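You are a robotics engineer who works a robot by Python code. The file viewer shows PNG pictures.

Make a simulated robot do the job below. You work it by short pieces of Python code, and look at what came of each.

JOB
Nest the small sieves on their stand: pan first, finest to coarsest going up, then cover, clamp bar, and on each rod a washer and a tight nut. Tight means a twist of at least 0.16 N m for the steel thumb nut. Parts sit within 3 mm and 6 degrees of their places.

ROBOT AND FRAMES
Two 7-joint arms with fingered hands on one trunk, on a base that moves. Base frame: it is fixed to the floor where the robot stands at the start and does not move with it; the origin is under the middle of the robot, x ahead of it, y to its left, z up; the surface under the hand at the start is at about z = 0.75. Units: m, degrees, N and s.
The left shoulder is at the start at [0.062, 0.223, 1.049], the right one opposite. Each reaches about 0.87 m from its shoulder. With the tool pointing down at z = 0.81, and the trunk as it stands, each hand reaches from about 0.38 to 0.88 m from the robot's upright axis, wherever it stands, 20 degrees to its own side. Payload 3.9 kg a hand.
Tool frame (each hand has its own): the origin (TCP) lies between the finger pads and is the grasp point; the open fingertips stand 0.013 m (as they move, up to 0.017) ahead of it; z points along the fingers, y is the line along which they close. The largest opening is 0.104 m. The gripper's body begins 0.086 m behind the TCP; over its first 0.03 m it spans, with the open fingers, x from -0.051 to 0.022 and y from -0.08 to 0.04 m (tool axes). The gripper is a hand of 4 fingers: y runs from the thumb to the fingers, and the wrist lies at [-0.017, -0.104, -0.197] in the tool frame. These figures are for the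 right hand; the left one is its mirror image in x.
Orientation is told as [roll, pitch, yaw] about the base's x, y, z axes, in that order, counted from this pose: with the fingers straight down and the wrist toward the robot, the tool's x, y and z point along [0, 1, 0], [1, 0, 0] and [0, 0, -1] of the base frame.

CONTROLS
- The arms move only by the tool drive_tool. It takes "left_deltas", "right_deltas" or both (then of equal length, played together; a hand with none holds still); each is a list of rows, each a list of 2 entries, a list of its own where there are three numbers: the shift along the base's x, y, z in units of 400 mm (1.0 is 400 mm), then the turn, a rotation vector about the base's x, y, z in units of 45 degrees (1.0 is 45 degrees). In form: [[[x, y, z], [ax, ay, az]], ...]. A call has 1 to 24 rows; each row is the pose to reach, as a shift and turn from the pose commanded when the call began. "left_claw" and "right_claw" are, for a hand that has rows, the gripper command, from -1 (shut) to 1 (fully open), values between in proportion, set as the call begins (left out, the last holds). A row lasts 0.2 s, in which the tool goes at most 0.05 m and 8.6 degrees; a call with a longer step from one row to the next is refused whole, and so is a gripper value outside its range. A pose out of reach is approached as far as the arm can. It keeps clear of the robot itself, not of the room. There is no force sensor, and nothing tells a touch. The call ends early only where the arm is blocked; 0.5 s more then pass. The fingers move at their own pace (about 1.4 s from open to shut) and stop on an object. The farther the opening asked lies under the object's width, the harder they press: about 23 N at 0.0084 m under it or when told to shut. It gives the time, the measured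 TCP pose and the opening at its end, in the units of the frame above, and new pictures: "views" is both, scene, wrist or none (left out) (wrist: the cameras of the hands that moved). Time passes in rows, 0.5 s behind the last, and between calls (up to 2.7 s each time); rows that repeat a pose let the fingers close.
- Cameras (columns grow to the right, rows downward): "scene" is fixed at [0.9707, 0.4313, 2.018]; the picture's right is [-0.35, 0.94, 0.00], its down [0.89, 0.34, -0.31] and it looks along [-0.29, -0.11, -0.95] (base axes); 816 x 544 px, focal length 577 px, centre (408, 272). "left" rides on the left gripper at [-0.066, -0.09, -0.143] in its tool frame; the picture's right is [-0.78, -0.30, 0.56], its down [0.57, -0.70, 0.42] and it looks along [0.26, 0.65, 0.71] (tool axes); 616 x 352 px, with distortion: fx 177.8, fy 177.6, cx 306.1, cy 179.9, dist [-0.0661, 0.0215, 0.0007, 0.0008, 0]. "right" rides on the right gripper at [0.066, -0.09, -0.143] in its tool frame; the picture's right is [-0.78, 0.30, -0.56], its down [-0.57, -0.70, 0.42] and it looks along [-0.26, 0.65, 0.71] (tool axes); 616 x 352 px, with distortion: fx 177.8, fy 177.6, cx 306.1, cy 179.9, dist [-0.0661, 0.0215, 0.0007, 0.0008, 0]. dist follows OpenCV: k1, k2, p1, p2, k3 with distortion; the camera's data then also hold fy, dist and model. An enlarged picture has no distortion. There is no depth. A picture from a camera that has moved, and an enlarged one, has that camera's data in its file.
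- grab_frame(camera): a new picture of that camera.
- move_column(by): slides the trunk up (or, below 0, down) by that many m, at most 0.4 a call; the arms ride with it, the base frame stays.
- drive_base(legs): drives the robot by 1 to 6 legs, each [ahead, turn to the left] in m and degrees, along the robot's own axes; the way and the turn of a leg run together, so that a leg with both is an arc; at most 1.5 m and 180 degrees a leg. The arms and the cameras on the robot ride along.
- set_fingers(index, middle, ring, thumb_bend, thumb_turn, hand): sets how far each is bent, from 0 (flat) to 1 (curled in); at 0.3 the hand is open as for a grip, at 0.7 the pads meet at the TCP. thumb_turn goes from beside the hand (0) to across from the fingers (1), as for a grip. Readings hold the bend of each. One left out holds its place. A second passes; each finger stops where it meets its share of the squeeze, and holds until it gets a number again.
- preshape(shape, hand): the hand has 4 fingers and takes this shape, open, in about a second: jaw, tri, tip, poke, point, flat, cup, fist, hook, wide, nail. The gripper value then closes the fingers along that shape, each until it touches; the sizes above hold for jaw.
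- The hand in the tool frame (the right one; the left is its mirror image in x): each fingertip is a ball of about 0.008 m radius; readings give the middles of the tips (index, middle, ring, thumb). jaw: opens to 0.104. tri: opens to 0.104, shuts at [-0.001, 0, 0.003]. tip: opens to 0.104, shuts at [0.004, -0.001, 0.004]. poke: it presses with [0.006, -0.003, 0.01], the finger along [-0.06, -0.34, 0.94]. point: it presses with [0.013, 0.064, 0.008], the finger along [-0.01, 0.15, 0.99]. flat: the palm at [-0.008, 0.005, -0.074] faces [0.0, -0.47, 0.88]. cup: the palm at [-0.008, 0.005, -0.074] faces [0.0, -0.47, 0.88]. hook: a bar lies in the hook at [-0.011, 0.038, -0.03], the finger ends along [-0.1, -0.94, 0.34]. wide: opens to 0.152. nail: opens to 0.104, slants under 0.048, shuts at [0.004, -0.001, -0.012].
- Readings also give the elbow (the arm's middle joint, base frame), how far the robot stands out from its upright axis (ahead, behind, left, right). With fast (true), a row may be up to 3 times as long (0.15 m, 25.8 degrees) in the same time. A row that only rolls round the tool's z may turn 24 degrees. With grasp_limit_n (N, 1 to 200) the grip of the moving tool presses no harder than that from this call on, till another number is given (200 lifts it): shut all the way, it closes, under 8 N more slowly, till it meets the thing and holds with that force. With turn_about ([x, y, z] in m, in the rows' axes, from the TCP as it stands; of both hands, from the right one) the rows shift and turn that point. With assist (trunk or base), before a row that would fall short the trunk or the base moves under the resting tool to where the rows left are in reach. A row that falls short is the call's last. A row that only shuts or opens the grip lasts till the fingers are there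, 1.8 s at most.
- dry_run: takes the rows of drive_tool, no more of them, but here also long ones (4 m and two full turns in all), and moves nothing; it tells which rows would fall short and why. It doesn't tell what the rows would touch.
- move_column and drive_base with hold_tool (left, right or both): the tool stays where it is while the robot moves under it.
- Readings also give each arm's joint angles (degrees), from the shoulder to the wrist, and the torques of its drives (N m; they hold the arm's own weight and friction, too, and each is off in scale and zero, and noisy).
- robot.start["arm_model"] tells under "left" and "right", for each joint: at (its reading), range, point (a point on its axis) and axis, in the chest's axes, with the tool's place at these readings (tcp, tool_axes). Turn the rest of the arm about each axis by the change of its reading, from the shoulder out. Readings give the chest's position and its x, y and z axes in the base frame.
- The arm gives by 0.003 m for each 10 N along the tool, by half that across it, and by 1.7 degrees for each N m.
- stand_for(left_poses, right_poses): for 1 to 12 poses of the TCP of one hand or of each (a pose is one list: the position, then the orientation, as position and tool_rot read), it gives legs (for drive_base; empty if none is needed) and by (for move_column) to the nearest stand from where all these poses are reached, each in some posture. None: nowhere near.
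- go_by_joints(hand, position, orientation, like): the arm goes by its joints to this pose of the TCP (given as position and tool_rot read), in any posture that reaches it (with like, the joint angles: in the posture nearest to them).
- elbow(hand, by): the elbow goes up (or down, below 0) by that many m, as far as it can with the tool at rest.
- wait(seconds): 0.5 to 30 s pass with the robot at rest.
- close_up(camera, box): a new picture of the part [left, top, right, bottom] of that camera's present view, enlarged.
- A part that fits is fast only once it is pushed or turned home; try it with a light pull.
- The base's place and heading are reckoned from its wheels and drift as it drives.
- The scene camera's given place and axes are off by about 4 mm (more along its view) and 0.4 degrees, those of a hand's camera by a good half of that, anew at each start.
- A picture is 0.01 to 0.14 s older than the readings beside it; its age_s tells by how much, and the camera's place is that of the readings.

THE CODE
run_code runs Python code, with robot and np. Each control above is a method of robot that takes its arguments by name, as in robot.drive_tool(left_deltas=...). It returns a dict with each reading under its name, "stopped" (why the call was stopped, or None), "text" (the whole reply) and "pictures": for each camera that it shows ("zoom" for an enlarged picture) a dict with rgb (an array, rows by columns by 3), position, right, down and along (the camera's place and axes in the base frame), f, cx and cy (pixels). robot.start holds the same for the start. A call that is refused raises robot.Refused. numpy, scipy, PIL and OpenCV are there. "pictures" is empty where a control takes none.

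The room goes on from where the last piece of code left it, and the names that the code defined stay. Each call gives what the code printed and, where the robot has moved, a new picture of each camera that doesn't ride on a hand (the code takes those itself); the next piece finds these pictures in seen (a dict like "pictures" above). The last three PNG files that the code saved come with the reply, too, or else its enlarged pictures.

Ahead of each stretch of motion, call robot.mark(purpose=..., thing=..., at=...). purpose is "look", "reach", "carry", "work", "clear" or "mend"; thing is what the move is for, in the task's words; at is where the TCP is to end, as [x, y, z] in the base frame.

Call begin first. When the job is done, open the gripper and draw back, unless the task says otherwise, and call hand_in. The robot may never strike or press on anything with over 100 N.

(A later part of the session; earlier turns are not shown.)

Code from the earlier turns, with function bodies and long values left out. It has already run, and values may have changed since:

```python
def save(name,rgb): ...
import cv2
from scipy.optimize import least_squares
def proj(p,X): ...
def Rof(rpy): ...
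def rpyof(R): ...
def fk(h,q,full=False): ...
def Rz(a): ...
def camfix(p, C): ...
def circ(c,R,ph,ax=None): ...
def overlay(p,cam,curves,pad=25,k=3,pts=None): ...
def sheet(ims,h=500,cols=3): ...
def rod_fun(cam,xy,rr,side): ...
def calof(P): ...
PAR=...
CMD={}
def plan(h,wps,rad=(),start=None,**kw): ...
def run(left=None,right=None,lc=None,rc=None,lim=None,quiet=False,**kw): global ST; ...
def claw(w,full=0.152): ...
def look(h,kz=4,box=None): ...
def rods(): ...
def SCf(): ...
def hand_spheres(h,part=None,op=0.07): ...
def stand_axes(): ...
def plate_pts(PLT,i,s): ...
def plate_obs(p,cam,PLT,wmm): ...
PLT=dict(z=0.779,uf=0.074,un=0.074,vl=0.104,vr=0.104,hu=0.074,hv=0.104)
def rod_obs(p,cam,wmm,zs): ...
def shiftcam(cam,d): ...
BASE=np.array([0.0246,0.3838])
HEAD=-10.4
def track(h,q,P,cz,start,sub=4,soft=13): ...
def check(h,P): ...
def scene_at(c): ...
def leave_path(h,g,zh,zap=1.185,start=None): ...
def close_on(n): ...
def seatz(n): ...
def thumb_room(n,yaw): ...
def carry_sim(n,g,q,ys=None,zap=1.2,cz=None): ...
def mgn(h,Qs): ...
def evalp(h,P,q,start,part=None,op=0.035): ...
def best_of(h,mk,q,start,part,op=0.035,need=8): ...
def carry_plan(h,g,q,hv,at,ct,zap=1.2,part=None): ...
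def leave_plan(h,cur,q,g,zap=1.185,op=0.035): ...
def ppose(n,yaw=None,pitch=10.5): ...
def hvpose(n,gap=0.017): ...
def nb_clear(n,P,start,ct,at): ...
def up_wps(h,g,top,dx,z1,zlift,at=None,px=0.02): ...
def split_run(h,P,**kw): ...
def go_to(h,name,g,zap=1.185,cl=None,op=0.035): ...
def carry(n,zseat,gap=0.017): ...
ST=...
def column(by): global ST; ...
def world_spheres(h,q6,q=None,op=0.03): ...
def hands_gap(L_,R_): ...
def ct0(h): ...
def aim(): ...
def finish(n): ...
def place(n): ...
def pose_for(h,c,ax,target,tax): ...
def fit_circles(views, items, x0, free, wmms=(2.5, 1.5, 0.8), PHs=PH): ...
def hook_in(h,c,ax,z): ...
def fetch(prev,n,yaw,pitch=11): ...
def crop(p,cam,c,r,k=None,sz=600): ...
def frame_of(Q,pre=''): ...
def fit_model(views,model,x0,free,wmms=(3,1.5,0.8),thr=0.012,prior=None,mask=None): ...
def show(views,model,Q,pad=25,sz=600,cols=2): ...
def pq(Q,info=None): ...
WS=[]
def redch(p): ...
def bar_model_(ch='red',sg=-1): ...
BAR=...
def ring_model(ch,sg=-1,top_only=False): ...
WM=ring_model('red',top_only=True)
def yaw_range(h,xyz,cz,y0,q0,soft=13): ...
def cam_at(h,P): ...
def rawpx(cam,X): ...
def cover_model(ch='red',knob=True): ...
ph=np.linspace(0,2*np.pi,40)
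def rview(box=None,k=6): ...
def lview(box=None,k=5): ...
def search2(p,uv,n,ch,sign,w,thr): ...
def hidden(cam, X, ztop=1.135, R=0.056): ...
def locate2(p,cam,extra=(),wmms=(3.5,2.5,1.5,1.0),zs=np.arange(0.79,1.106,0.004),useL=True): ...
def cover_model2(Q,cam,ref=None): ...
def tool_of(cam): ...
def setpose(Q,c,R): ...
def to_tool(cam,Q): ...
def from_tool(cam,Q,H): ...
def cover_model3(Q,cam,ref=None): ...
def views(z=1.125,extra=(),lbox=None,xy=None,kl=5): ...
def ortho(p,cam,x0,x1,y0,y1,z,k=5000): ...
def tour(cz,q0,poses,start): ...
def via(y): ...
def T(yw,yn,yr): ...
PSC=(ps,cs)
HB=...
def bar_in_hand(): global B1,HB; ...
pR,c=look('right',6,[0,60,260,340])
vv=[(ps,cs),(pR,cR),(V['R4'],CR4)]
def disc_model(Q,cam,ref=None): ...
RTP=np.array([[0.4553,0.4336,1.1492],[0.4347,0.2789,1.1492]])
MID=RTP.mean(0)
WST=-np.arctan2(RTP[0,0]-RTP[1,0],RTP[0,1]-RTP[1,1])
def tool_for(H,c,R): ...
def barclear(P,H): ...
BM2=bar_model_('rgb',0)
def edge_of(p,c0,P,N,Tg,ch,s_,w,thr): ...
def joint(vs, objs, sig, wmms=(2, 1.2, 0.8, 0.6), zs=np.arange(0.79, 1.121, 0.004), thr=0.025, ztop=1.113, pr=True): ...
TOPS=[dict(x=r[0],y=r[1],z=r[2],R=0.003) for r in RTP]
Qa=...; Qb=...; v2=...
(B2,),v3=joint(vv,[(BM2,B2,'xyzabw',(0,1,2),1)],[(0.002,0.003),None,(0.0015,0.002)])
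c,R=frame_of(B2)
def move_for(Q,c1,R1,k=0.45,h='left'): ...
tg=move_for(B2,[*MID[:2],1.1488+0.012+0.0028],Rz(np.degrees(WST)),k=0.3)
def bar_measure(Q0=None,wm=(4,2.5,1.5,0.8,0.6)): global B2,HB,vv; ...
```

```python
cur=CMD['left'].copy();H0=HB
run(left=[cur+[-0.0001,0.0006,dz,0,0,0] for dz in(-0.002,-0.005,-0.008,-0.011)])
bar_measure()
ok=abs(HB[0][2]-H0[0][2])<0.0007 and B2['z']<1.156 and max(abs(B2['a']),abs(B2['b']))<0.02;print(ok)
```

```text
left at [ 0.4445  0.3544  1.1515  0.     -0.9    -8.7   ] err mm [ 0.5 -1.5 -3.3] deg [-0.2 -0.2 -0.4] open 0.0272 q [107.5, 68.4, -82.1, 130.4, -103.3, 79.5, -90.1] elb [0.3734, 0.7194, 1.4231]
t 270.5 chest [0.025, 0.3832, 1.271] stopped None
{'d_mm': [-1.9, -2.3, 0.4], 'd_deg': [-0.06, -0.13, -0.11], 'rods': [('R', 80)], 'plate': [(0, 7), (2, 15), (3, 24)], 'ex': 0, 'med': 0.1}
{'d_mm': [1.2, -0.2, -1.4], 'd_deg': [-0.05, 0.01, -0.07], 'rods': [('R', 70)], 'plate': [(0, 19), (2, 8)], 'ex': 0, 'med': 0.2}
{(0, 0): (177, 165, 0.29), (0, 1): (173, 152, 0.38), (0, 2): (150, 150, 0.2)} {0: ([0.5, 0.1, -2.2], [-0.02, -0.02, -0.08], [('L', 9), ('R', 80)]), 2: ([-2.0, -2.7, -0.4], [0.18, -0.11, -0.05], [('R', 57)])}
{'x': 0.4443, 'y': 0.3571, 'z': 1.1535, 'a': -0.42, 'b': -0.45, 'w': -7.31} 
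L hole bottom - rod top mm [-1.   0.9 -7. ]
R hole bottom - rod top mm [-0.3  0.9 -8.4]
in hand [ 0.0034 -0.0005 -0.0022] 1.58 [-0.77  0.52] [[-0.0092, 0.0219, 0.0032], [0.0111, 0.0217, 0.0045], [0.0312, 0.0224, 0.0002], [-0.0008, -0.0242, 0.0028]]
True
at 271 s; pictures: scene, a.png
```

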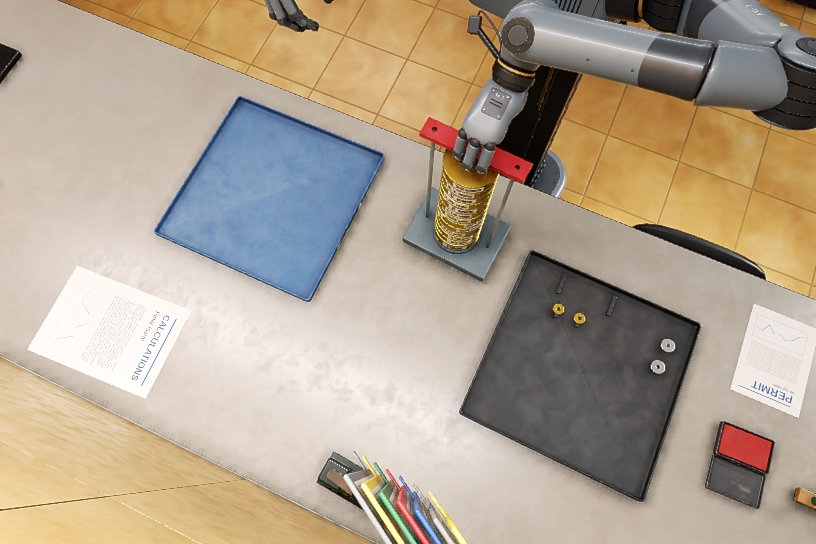

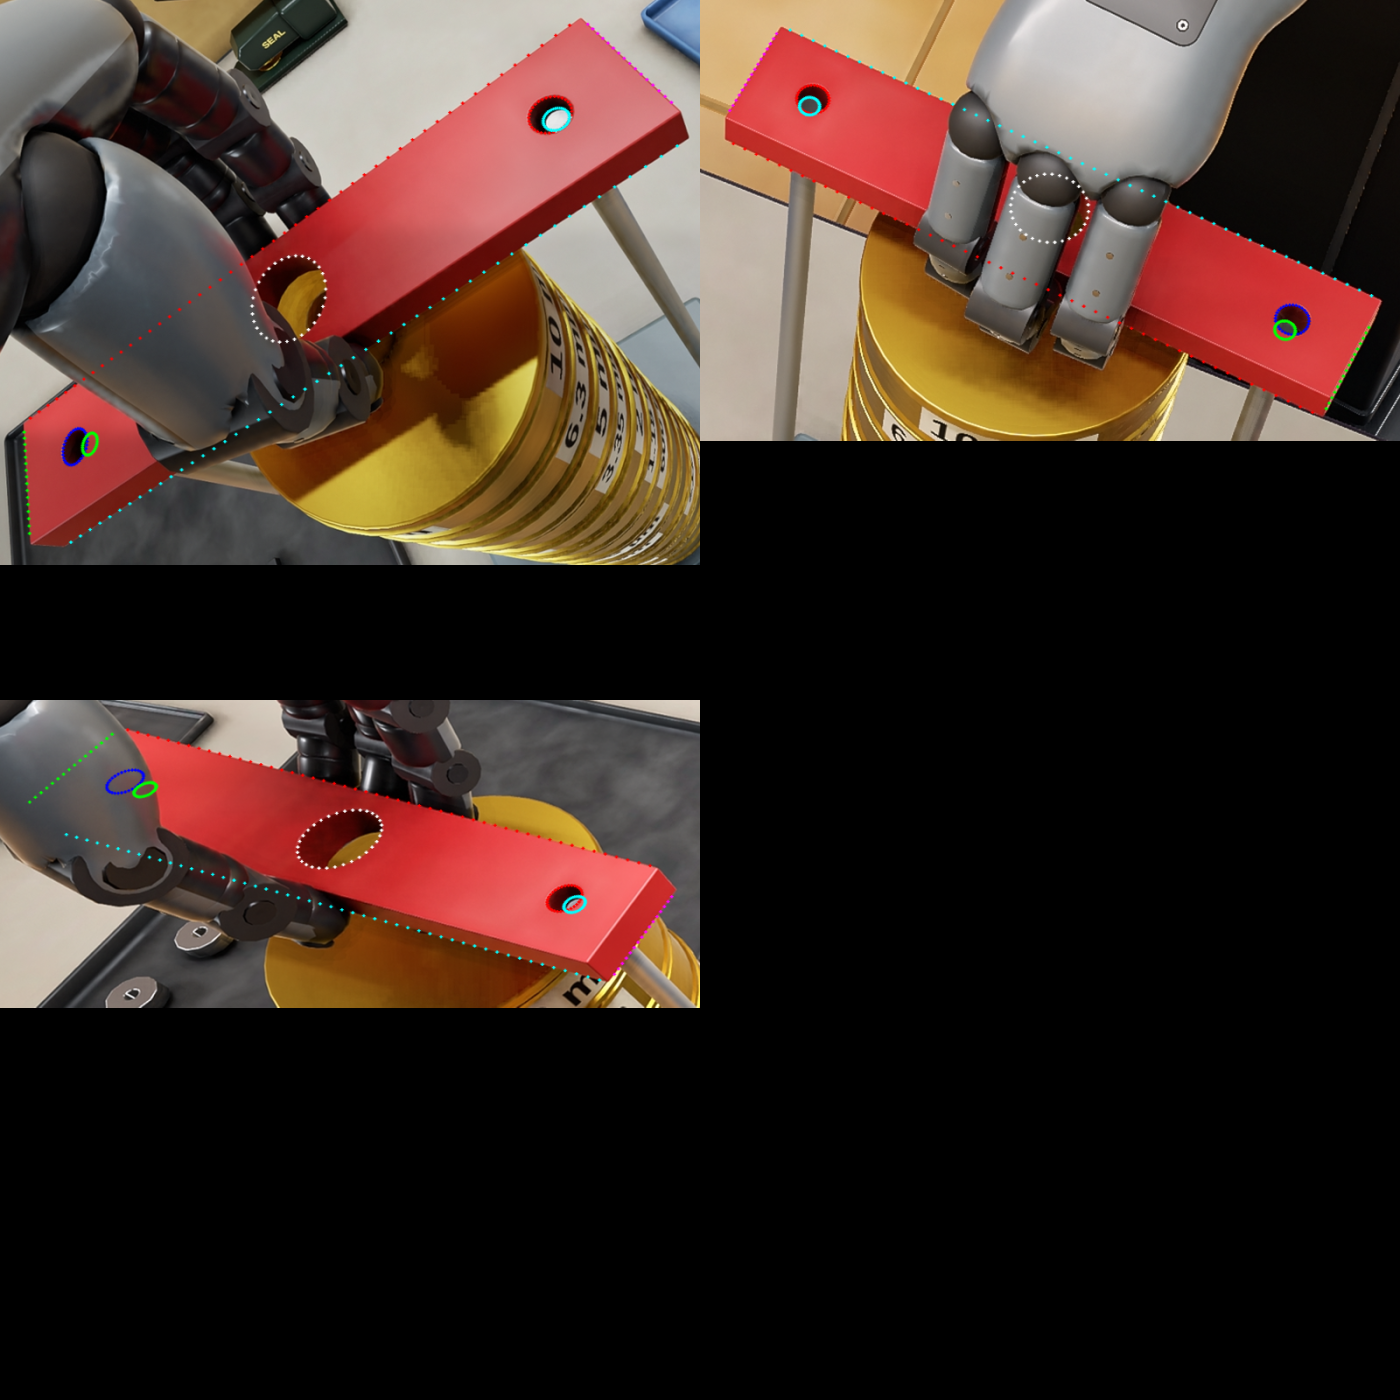

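```python
cur=CMD['left'].copy()
run(left=[cur+[0.0013,-0.0008,dz,0.2,0.2,-0.1] for dz in(-0.003,-0.008,-0.013,-0.018,-0.022,-0.0255)])
bar_measure()
```

```text
left at [ 0.4445  0.3529  1.1283  0.2    -0.7    -8.8   ] err mm [-0.8 -2.2 -1. ] deg [-0.2 -0.2 -0.4] open 0.0267 q [105.4, 66.4, -83.9, 130.7, -106.9, 78.8, -88.0] elb [0.3814, 0.7125, 1.4132]
t 272.2 chest [0.0245, 0.383, 1.271] stopped None
{'d_mm': [-0.5, -0.8, 0.7], 'd_deg': [-0.06, -0.12, -0.08], 'rods': [('R', 74)], 'plate': [(0, 7), (2, 12), (3, 23)], 'ex': 0, 'med': 0.1}
{'d_mm': [1.1, -0.3, -1.7], 'd_deg': [-0.05, -0.0, -0.07], 'rods': [('R', 63)], 'plate': [(0, 19), (2, 8)], 'ex': 0, 'med': 0.22}
{(0, 0): (169, 129, 0.34), (0, 1): (162, 129, 0.38), (0, 2): (139, 129, 0.31)} {0: ([0.0, 0.3, -1.9], [-0.03, -0.06, -0.11], [('R', 74)]), 2: ([-1.9, -2.6, -0.2], [0.17, -0.09, -0.08], [('R', 53)])}
{'x': 0.4445, 'y': 0.3557, 'z': 1.1296, 'a': -0.5, 'b': -0.93, 'w': -7.15} 
L hole bottom - rod top mm [ -1.   -0.3 -30.3]
R hole bottom - rod top mm [  0.2  -0.4 -33. ]
in hand [ 0.0033 -0.0006 -0.0021] 1.85 [-0.83  0.22] [[-0.0092, 0.0219, 0.0032], [0.0109, 0.0217, 0.0025], [0.0312, 0.0224, 0.0002], [-0.0008, -0.0242, 0.0028]]
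at 272 s; pictures: scene, a.png
```

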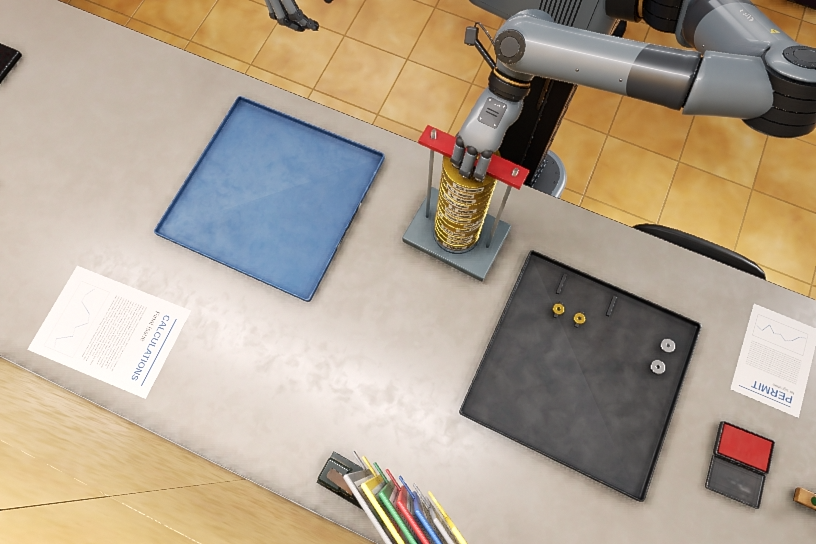

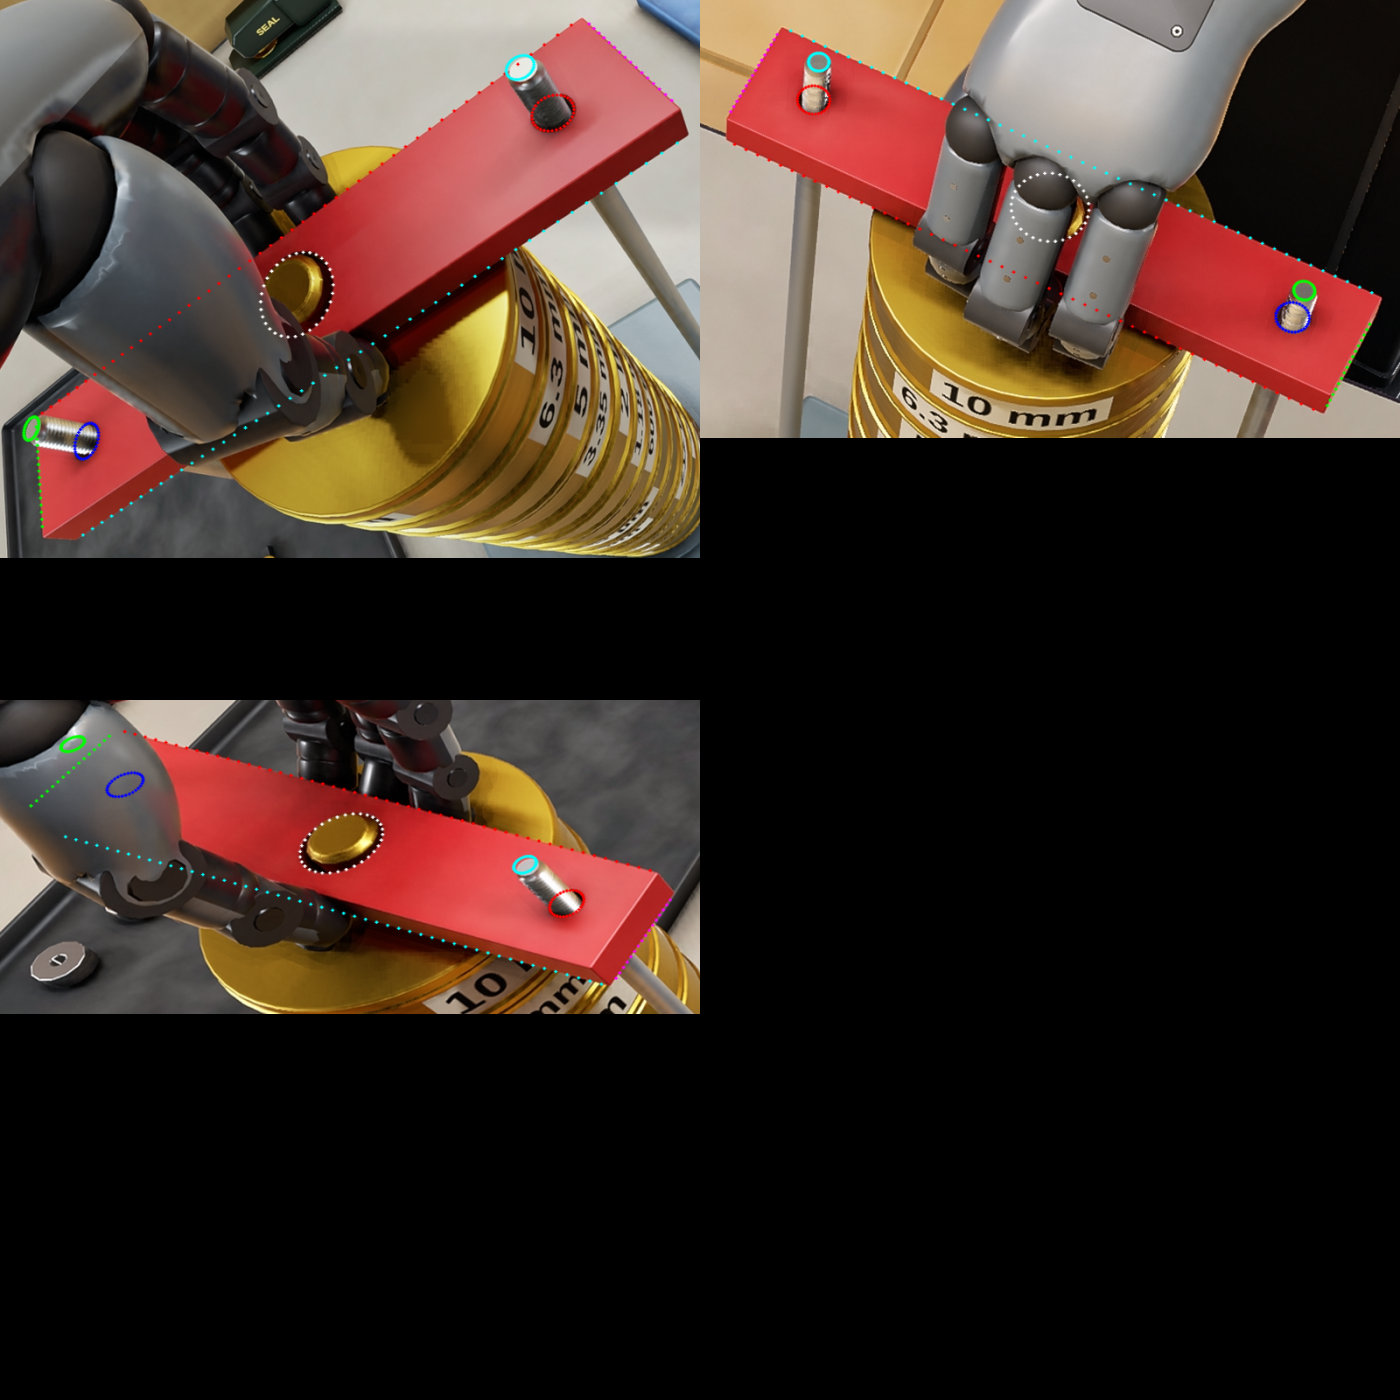

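```python
t,R=tool_of(vv[0][1]);print(t);tips=t+np.array(ST['left_fingertips'])@R.T;print(tips)
def pin(p,cam,X,r,sz=700,pts=()):
    im=crop(p,cam,X,r,sz=sz);im=(255*(im/255.)**0.7).astype(np.uint8);d=(np.array(X)-cam['position'])@cam['along'];u=proj(cam,X)[0];k=sz/2/(r*cam['f']/d)
    for j,Y in enumerate(pts):
        for q_ in (proj(cam,Y)-u)*k+sz/2: cv2.circle(im,(int(q_[0]),int(q_[1])),2,[(255,0,0),(0,255,0),(0,255,255),(255,0,255)][j%4],-1)
    return im
def ball(cam,X,r=0.008):
    v=X-cam['position'];v/=np.linalg.norm(v);a=np.cross(v,[0,0,1.]);a/=np.linalg.norm(a);b=np.cross(v,a);return X+r*(np.outer(np.cos(ph),a)+np.outer(np.sin(ph),b))
ims=[pin(p,c,tips[j],0.025,pts=[ball(c,tips[j]),np.c_[np.tile(tips[j][:2],(5,1)),np.linspace(1.112,tips[j][2],5)]]) for (p,c),j in((vv[0],3),(vv[2],3),(vv[1],1),(vv[1],0))]
save('a.png',sheet(ims,700,2))
```

```text
[0.4446 0.3522 1.1274]
[[0.4648 0.3397 1.1244]
 [0.4678 0.3596 1.1252]
 [0.4716 0.3796 1.1276]
 [0.4206 0.3552 1.1243]]
at 272 s; pictures: a.png
```

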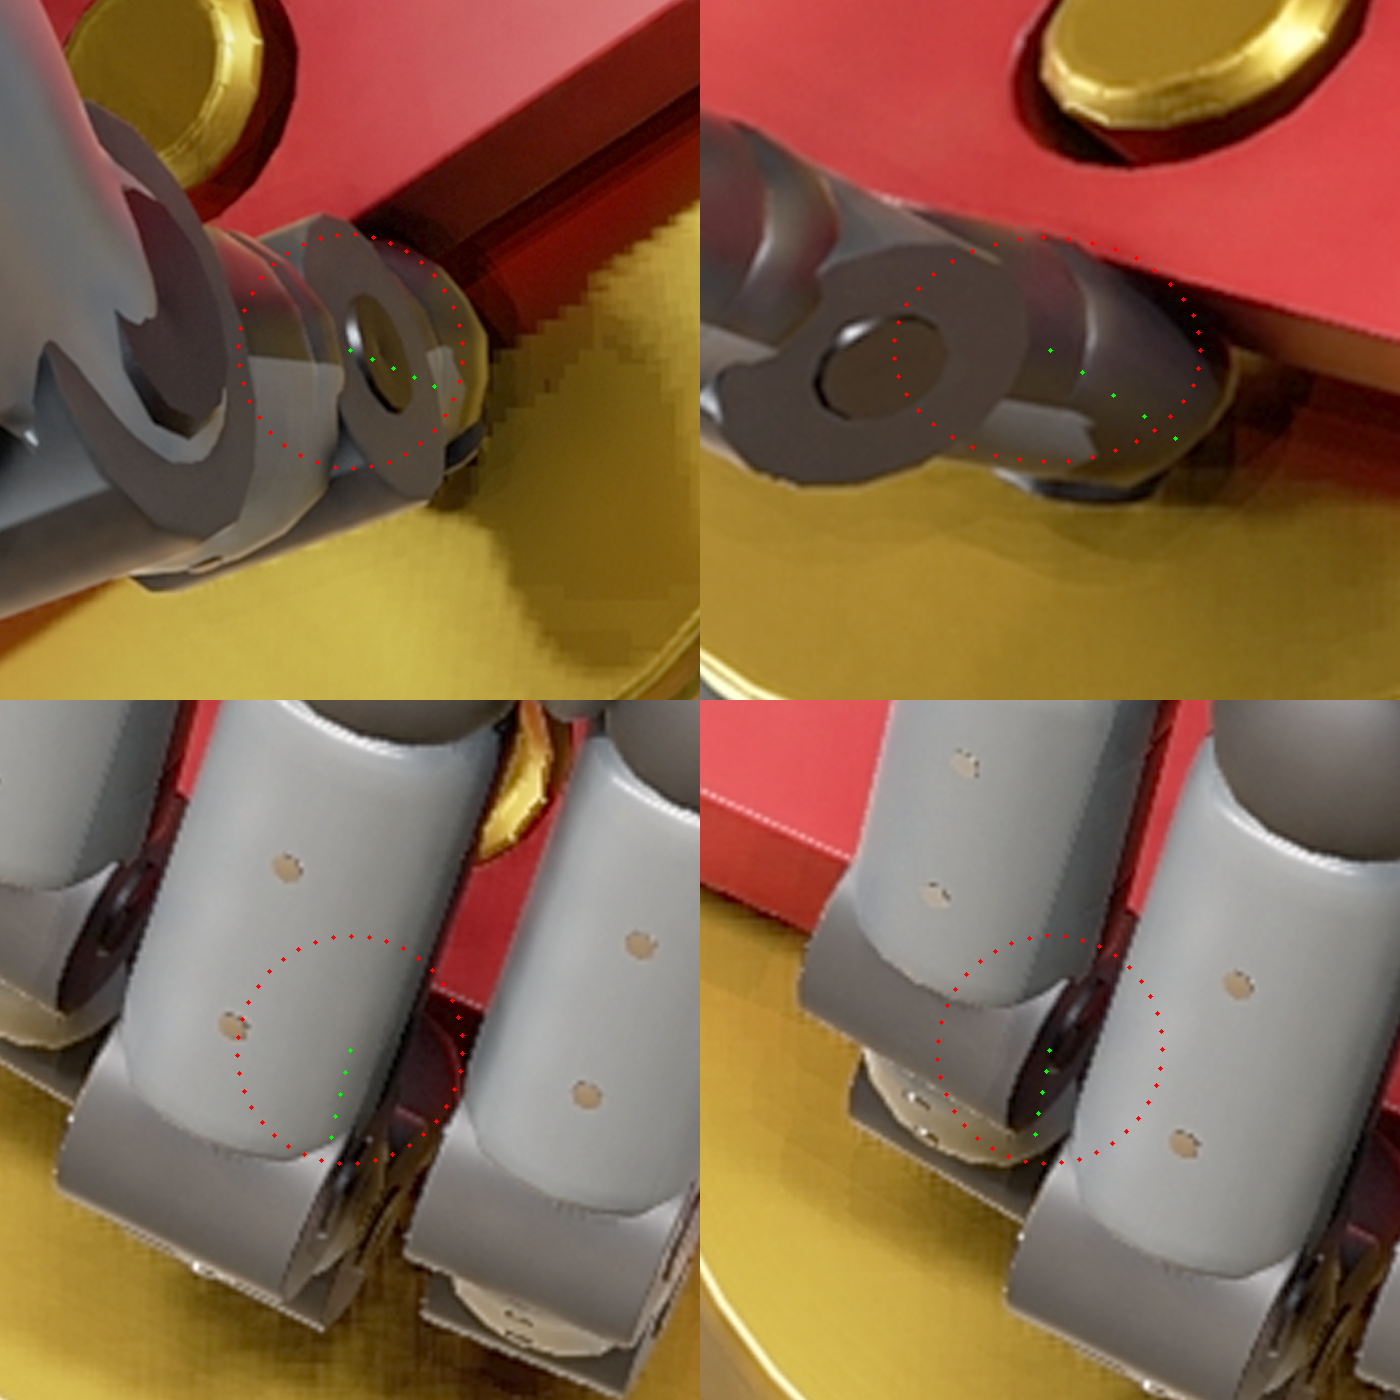

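```python
def stand_dist(X):
    u,v=stand_axes();d=[np.sqrt(((X[:,:2]-rd)**2).sum(1)+np.clip(X[:,2]-1.15,0,None)**2)-0.004 for rd in rods()]
    Y=X-np.r_[MID[:2],1.118];b=np.abs(np.c_[Y@u,Y@v,Y[:,2]])-[0.018,0.098,0.007];d.append(np.linalg.norm(np.clip(b,0,None),axis=1))
    r=np.linalg.norm(Y[:,:2],axis=1);d.append(np.hypot(np.clip(r-0.0525,0,None),np.clip(X[:,2]-1.112,0,None)));d.append(np.hypot(np.clip(r-0.01,0,None),np.clip(X[:,2]-1.132,0,None)))
    return np.min(d,0)
def arm_pts(h,q,cz):
    x,R,P,A=fk(h,q,True);Rb=Rz(HEAD);P=P@Rb.T+np.r_[BASE,cz];A=A@Rb.T;w=P[4]+A[4]*((P[5]-P[4])@A[4]);e=P[4]+A[4]*0.06
    return np.vstack([np.linspace(w,e,20),np.linspace(e,P[3],5)])
def clear(P,op=0.03,q=None,start=None,h='left',pr=True):
    start=CMD[h] if start is None else start;cz=ST['chest position'][2];Qs=track(h,ST[h+'_joint angles'] if q is None else q,P,cz,start,sub=2);S=hand_spheres(h,None,op);A=np.vstack([start,P]);hd=[];fd=[]
    for i in range(len(P)):
        hd.append(round(1000*min((stand_dist(p[:3]+S[:,:3]@Rof(p[3:]).T)-S[:,3]).min() for p in np.linspace(A[i],A[i+1],4)[1:])));fd.append(round(1000*(stand_dist(arm_pts(h,Qs[i],cz)).min()-0.042)))
    if pr: print('rows',len(P),'hand',hd,'forearm',min(fd),fd[-1],'margin',mgn(h,Qs),Qs[-1].round())
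    return hd,fd,Qs
cur=CMD['left'].copy();YW=85.3
def wgrasp(Q,dz=0): return np.r_[np.array([Q['x'],Q['y'],0.7685+dz])-Rof([0,0,YW])@[0.001,0.0012,0],0,0,YW]
def to_tray(cur,gh,via=(0.53,0.60),zl=0.96,zup=1.19):
    return plan('left',[np.r_[cur[:2],zup+0.006,cur[3:]],[*via,zup,0,0,cur[5]*0.35+gh[5]*0.65],np.r_[gh[0]+0.02,max(gh[1],0.66),zl,gh[3:]],gh],[(zup-cur[2]-0.022,0.04),(0.08,0.1),(0.1,0.08)],start=cur,v0=0.006,acc=0.014,v=0.049)
gh=wgrasp(WS[0],0.03);P=to_tray(cur,gh);clear(np.vstack([P,wgrasp(WS[0])]));check('left',P);print(P.round(3))
```

```text
rows 20 hand [2, 15, 36, 40, 29, 29, 44, 69, 93, 110, 121, 90, 70, 48, 39, 37, 41, 39, 35, 35] forearm 108 110 margin 14(j4) [  65.   55. -105.   83. -118.   76.  -28.]
[[ 0.445  0.355  1.142  0.358 -0.548 -8.408]
 [ 0.446  0.356  1.168  0.357 -0.546 -8.249]
 [ 0.452  0.376  1.195  0.328 -0.502 -3.262]
 [ 0.464  0.409  1.195  0.279 -0.427  4.999]
 [ 0.475  0.442  1.194  0.231 -0.353 13.278]
 [ 0.487  0.476  1.193  0.182 -0.278 21.557]
 [ 0.498  0.509  1.192  0.133 -0.204 29.837]
 [ 0.51   0.542  1.191  0.085 -0.129 38.116]
 [ 0.521  0.573  1.183  0.042 -0.064 46.395]
 [ 0.53   0.599  1.158  0.014 -0.022 54.675]
 [ 0.537  0.618  1.117  0.001 -0.002 62.734]
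 [ 0.542  0.631  1.071  0.     0.    69.527]
 [ 0.547  0.642  1.024  0.     0.    75.851]
 [ 0.549  0.649  0.976  0.     0.    80.875]
 [ 0.548  0.65   0.928  0.     0.    84.163]
 [ 0.544  0.645  0.881  0.     0.    85.3  ]
 [ 0.539  0.637  0.84   0.     0.    85.3  ]
 [ 0.536  0.632  0.813  0.     0.    85.3  ]
 [ 0.534  0.629  0.798  0.     0.    85.3  ]]
at 272 s; pictures: scene
```

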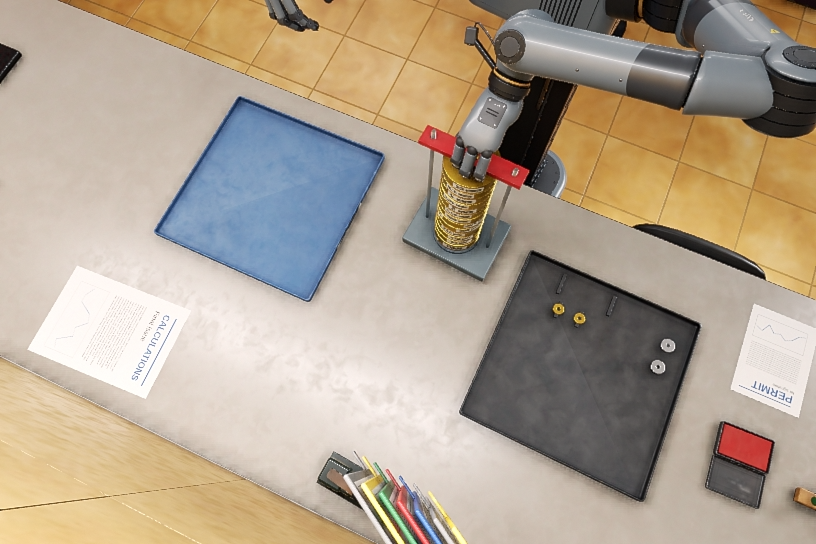

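```python
robot.mark(purpose='clear',thing='clamp bar',at=[float(cur[0]),float(cur[1]),1.19])
run(left=[cur+[0,0,0.001,0,0,0]],lc=claw(0.047))
bar_measure(dict(B2,z=1.124,a=0,b=0),wm=(3,2,1,0.6))
```

```text
left at [ 0.4448  0.3527  1.1281  0.3    -0.5    -8.6   ] err mm [-0.5 -2.4 -2.2] deg [-0.1  0.  -0.2] open 0.0491 q [105.4, 66.4, -83.9, 130.6, -106.9, 78.8, -87.9] elb [0.3847, 0.7123, 1.4112]
t 273.7 chest [0.0245, 0.3831, 1.271] stopped None
{'d_mm': [-0.6, -0.6, 0.8], 'd_deg': [-0.06, -0.12, -0.07], 'rods': [('R', 73)], 'plate': [(0, 7), (2, 14), (3, 24)], 'ex': 0, 'med': 0.09}
{'d_mm': [0.6, 0.3, -0.6], 'd_deg': [-0.0, -0.07, -0.06], 'rods': [('R', 60)], 'plate': [(0, 19), (2, 7)], 'ex': 0, 'med': 0.21}
{(0, 0): (163, 116, 0.37), (0, 1): (166, 138, 0.31), (0, 2): (138, 125, 0.25)} {0: ([0.1, 0.2, -1.8], [-0.03, -0.05, -0.09], [('R', 73)]), 2: ([-2.0, -2.7, 0.4], [0.15, -0.1, -0.05], [('R', 53)])}
{'x': 0.4453, 'y': 0.3557, 'z': 1.1238, 'a': -0.06, 'b': -0.09, 'w': -7.42} 
L hole bottom - rod top mm [  0.1  -0.6 -37.3]
R hole bottom - rod top mm [  0.5  -0.6 -37.5]
in hand [ 0.0034 -0.0001  0.0037] 1.54 [-0.07  0.5 ] [[-0.0103, 0.0304, 0.0041], [0.0102, 0.0308, 0.0047], [0.0326, 0.0305, 0.0], [-0.0011, -0.0356, 0.0023]]
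at 274 s; pictures: scene, a.png
```

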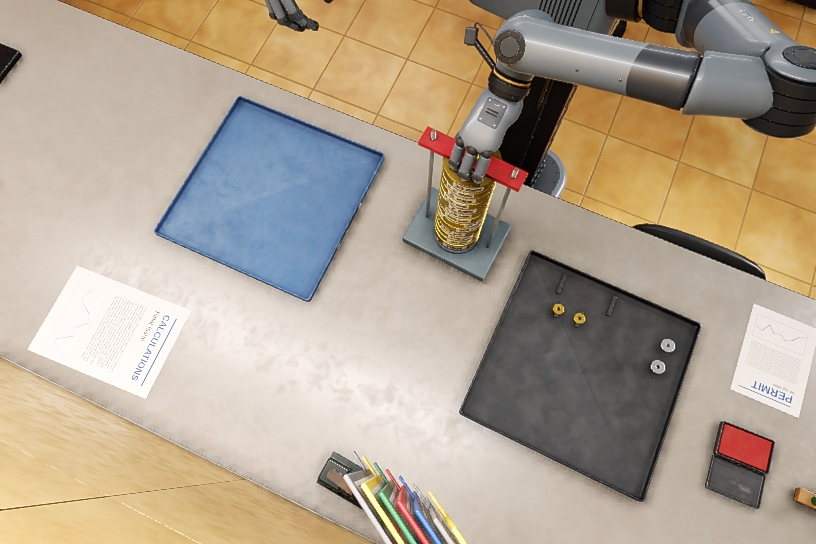

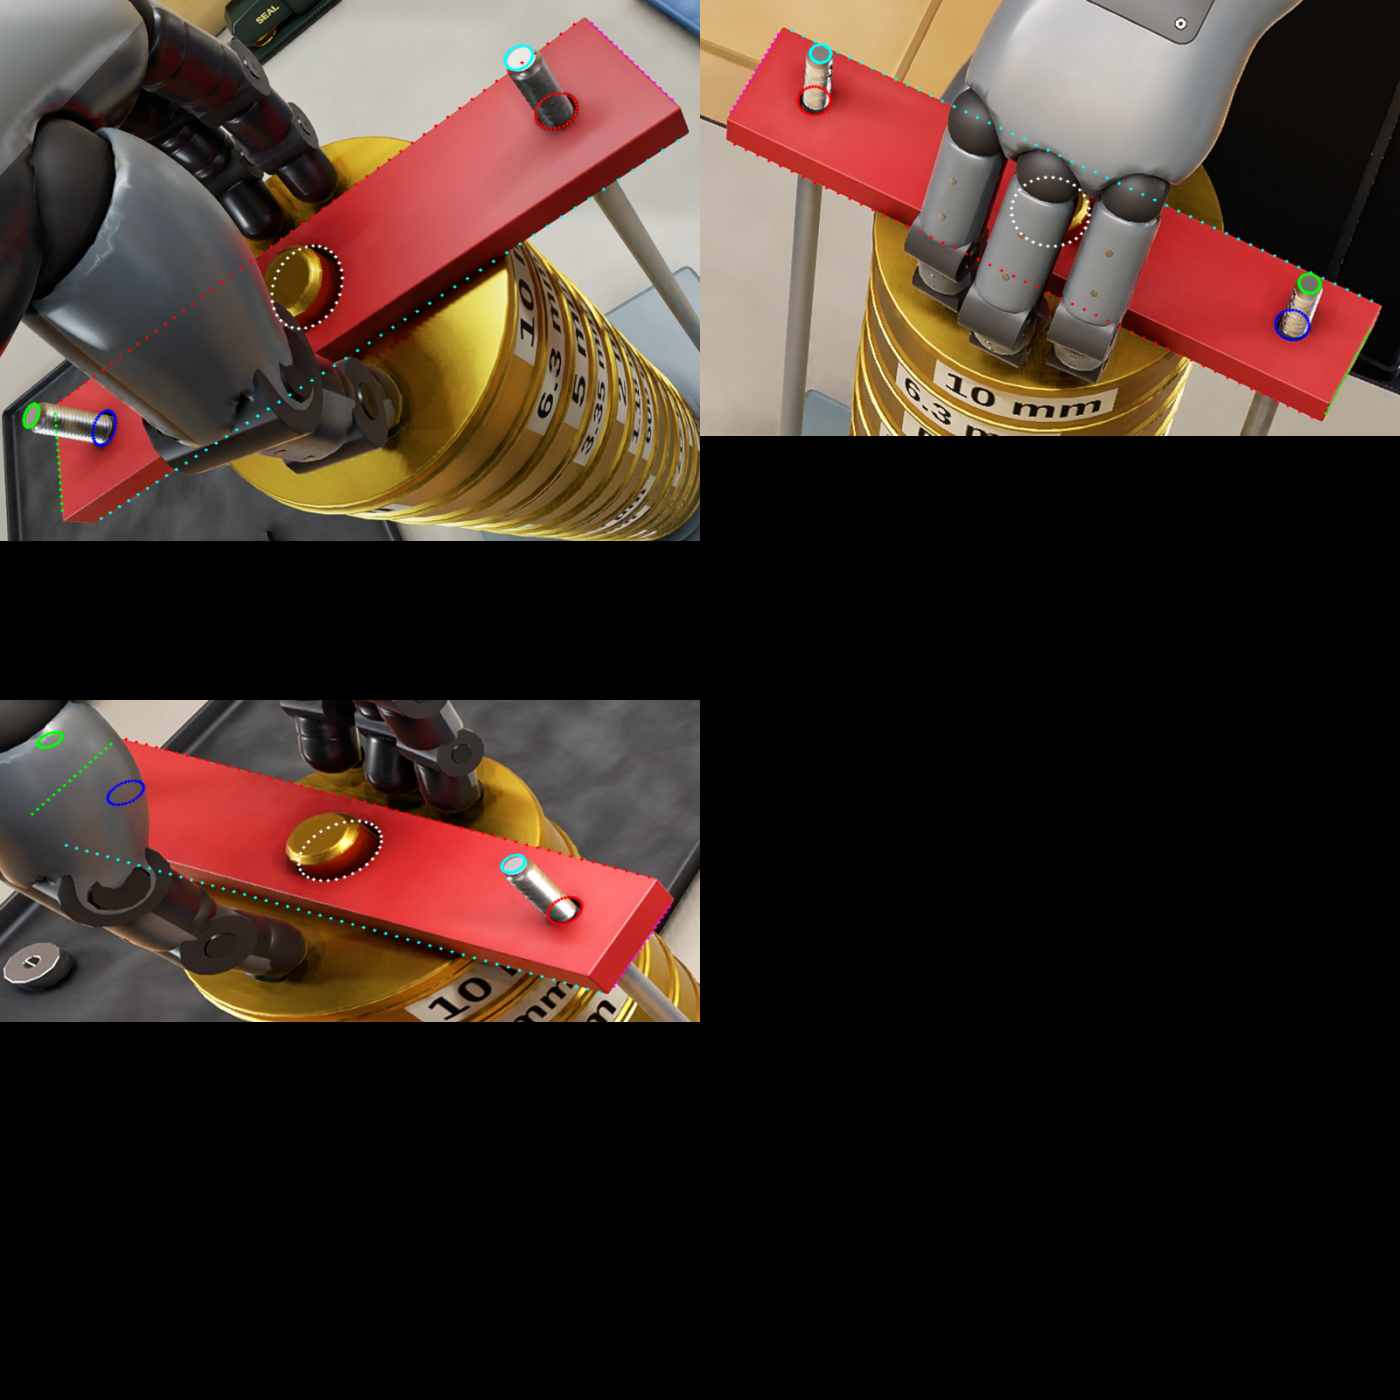

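```python
BARS=dict(B2);cur=CMD['left'].copy()
gh=wgrasp(WS[0],0.032);P=to_tray(cur,gh);check('left',P)
robot.mark(purpose='reach',thing='washer',at=list(map(float,wgrasp(WS[0])[:3])))
run(left=P)
def washer_look(Q0,free='xyz',wm=(4,2,1,0.6),two=None):
    pL,cL=look('left',6,[255,130,430,320]);redch(pL)
    Q,info=fit_model([(pL,cL)],WM,Q0(cL) if callable(Q0) else Q0,free,wmms=wm,thr=0.02);H=to_tool(cL,Q);pq({k:Q.get(k,0) for k in 'xyzab'},info);print('in tool',(1000*H[0]).round(1),np.degrees(H[1][:2,2]).round(1),ST['left_fingertips'],ST['left_opening'])
    return Q,H,(pL,cL)
Q,H,v1=washer_look(WS[0]);t,R=tool_of(v1[1]);print(t)
ps,cs=scene_at([WS[0]['x'],WS[0]['y'],0.77]);redch(ps)
save('a.png',sheet([overlay(*v1,[m[0] for m in WM(Q,v1[1])],pad=260,k=None),overlay(ps,cs,[m[0] for m in WM(WS[0],cs)],pad=120,k=None)],750,2))
```

```text
left at [ 0.5317  0.6288  0.7989 -0.1     0.2    85.1   ] err mm [-2.3 -0.2 -1.6] deg [-0.1  0.2 -0.2] open 0.0475 q [66.8, 59.2, -103.8, 88.2, -117.6, 79.0, -28.8] elb [0.3934, 0.7371, 1.2403]
t 278.0 chest [0.0248, 0.3831, 1.2741] stopped None
{'x': 0.5316, 'y': 0.6304, 'z': 0.7608, 'a': 0.0, 'b': 0.0} {0: (88, 86, 0.38)}
in tool [ 0.9  2.4 36.9] [ 0.  -0.2] [[-0.0103, 0.0304, 0.0041], [0.0102, 0.0308, 0.0047], [0.0326, 0.0305, 0.0], [-0.0004, -0.0323, 0.0031]] 0.0475
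[0.5323 0.628  0.7976]
at 278 s; pictures: scene, a.png
```

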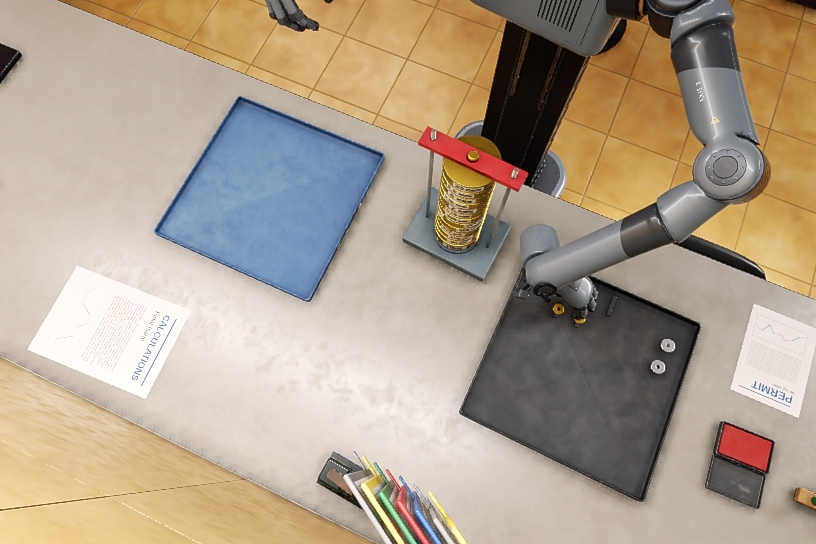

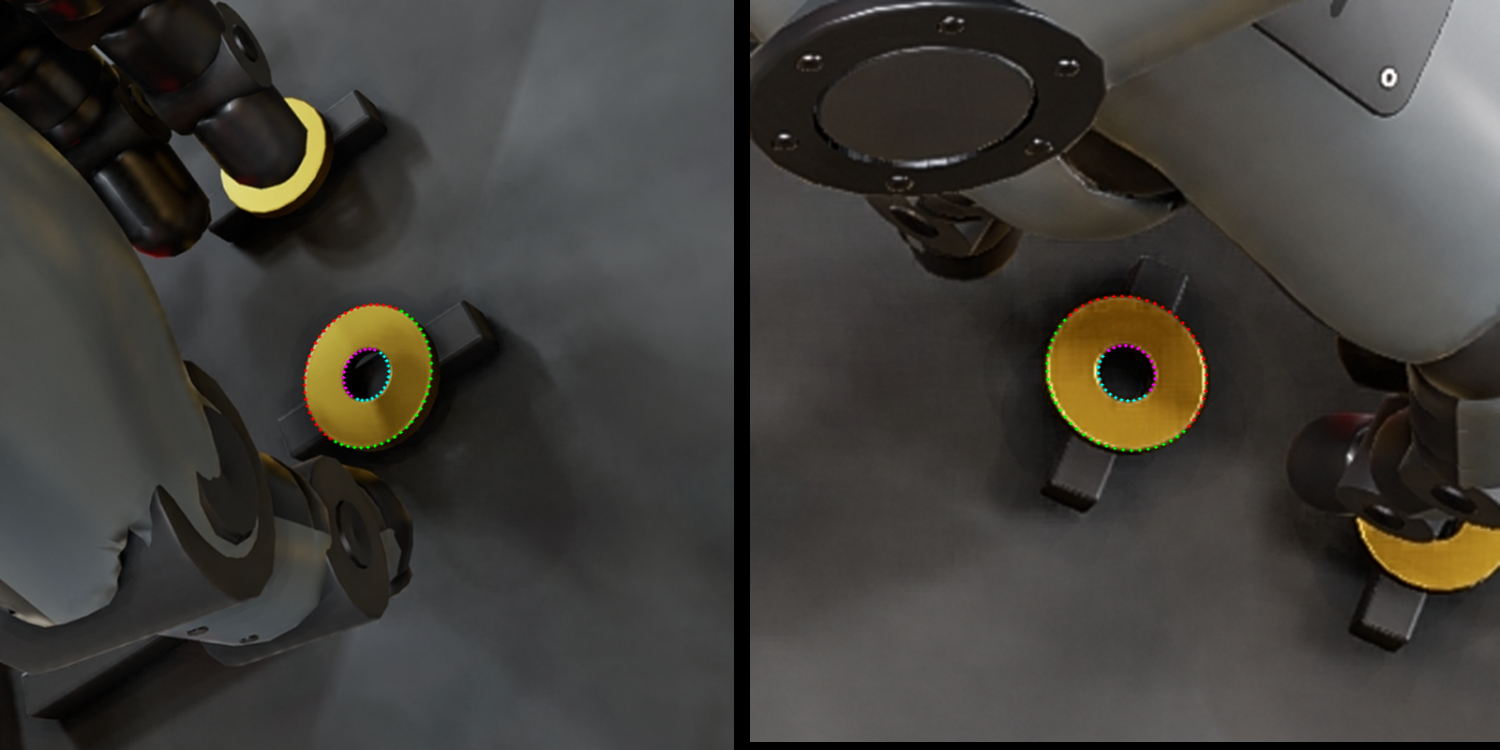

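```python
for Q_ in WS: Q_['R']=0.0120;Q_['r']=0.00425
g=CMD['left'].copy();g[:3]+=R@[0,0.0007,0];g[2]-=0.0295
P=plan('left',[g],v=0.010,v0=0.005,v1=0.002,acc=0.003)
run(left=P,lc=claw(0.033))
Q,H,v1=washer_look(WS[0]);t,R=tool_of(v1[1]);print(t)
ps,cs=scene_at([WS[0]['x'],WS[0]['y'],0.77]);redch(ps)
save('a.png',sheet([overlay(*v1,[m[0] for m in WM(Q,v1[1])],pad=200,k=None),overlay(ps,cs,[m[0] for m in WM(WS[0],cs)],pad=100,k=None)],750,2))
```

```text
left at [ 0.5337  0.627   0.768  -0.2     0.2    85.    ] err mm [-0.3 -2.7 -3. ] deg [-0.2  0.2 -0.3] open 0.0323 q [65.9, 55.4, -106.2, 83.5, -117.2, 75.8, -28.1] elb [0.4027, 0.7256, 1.2211]
t 279.4 chest [0.0243, 0.3846, 1.2692] stopped None
{'x': 0.5323, 'y': 0.6304, 'z': 0.7628, 'a': 0.0, 'b': 0.0} {0: (79, 71, 0.35)}
in tool [1.5 2.  4.7] [-0.1 -0.2] [[-0.0091, 0.0239, 0.0037], [0.0104, 0.0246, 0.0038], [0.032, 0.0248, 0.0009], [0.0001, -0.0246, 0.0023]] 0.0323
[0.5336 0.6282 0.7675]
at 279 s; pictures: scene, a.png
```

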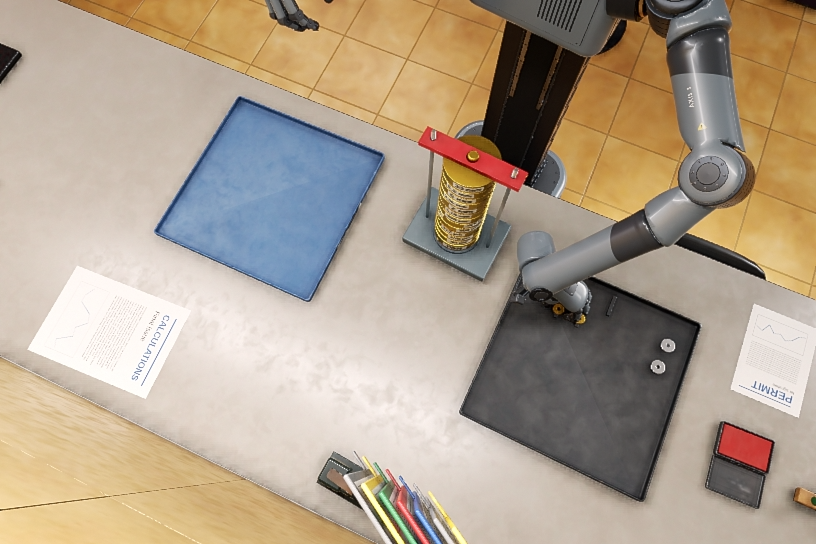

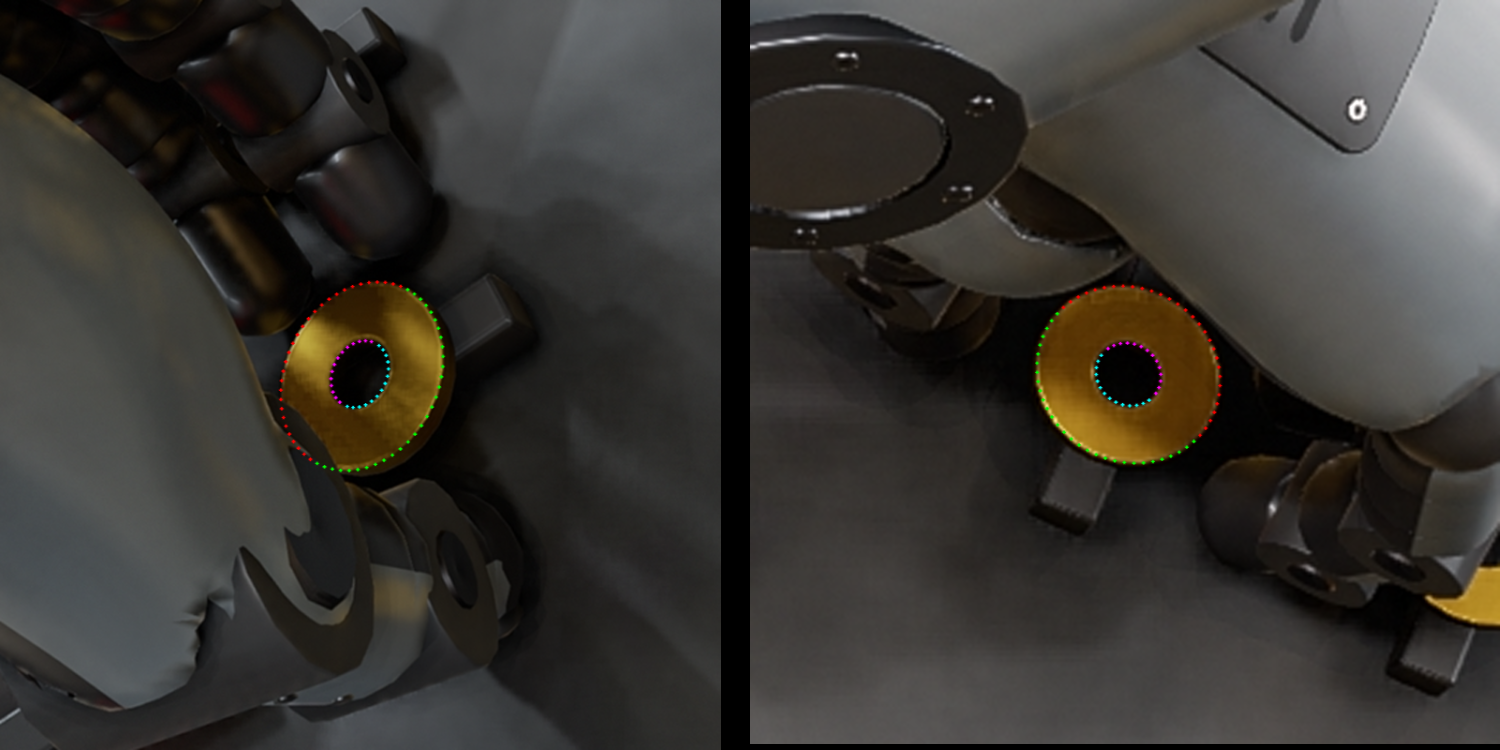

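```python
cur=CMD['left'].copy()
run(left=[cur],lc=-1,lim=8)
Q,H,v1=washer_look(Q,'xyzab',wm=(3,2,1,0.6))
ims=[overlay(*v1,[m[0] for m in WM(Q,v1[1])],pad=200,k=None)]
if ST['left_opening']>0.012 and max(abs(Q['a']),abs(Q['b']))<0.2:
    robot.mark(purpose='carry',thing='washer',at=[float(RTP[1][0]),float(RTP[1][1]),1.14])
    run(left=[cur+[0,0,dz,0,0,0] for dz in(0.004,0.012,0.024)])
    Q,H,v1=washer_look(lambda c:from_tool(c,Q,H),'xyzab',wm=(3,2,1,0.6));ims.append(overlay(*v1,[m[0] for m in WM(Q,v1[1])],pad=200,k=None))
save('a.png',sheet(ims,750,2))
```

```text
left at [ 0.533   0.6281  0.7683 -0.1     0.2    85.1   ] err mm [-1.  -1.6 -2.7] deg [-0.1  0.2 -0.2] open 0.0173 q [66.0, 55.5, -106.2, 83.6, -117.1, 75.9, -28.2] elb [0.4029, 0.7251, 1.2256]
t 280.7 chest [0.0246, 0.3842, 1.2693] stopped None
Traceback (most recent call last):
  File "code137", line 3, in <module>
    Q,H,v1=washer_look(Q,'xyzab',wm=(3,2,1,0.6))
           ~~~~~~~~~~~^^^^^^^^^^^^^^^^^^^^^^^^^^
  File "code135", line 7, in washer_look
    Q,info=fit_model([(pL,cL)],WM,Q0(cL) if callable(Q0) else Q0,free,wmms=wm,thr=0.02);H=to_tool(cL,Q);pq({k:Q.get(k,0) for k in 'xyzab'},info);print('in tool',(1000*H[0]).round(1),np.degrees(H[1][:2,2]).round(1),ST['left_fingertips'],ST['left_opening'])
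           ~~~~~~~~~^^^^^^^^^^^^^^^^^^^^^^^^^^^^^^^^^^^^^^^^^^^^^^^^^^^^^^^^^^^^^^^^^^^
  File "code100", line 57, in fit_model
    s=least_squares(f,[Q[k] for k in free],loss='cauchy',f_scale=max(0.7,0.6*w),x_scale=[0.03 if k in('a','b','w') else 0.001 for k in free]);Q.update(zip(free,map(float,s.x)))
                       ~^^^
KeyError: 'a'
at 281 s; pictures: scene, 1944_zoom.png, 1945_zoom.png, 1946_zoom.png
```

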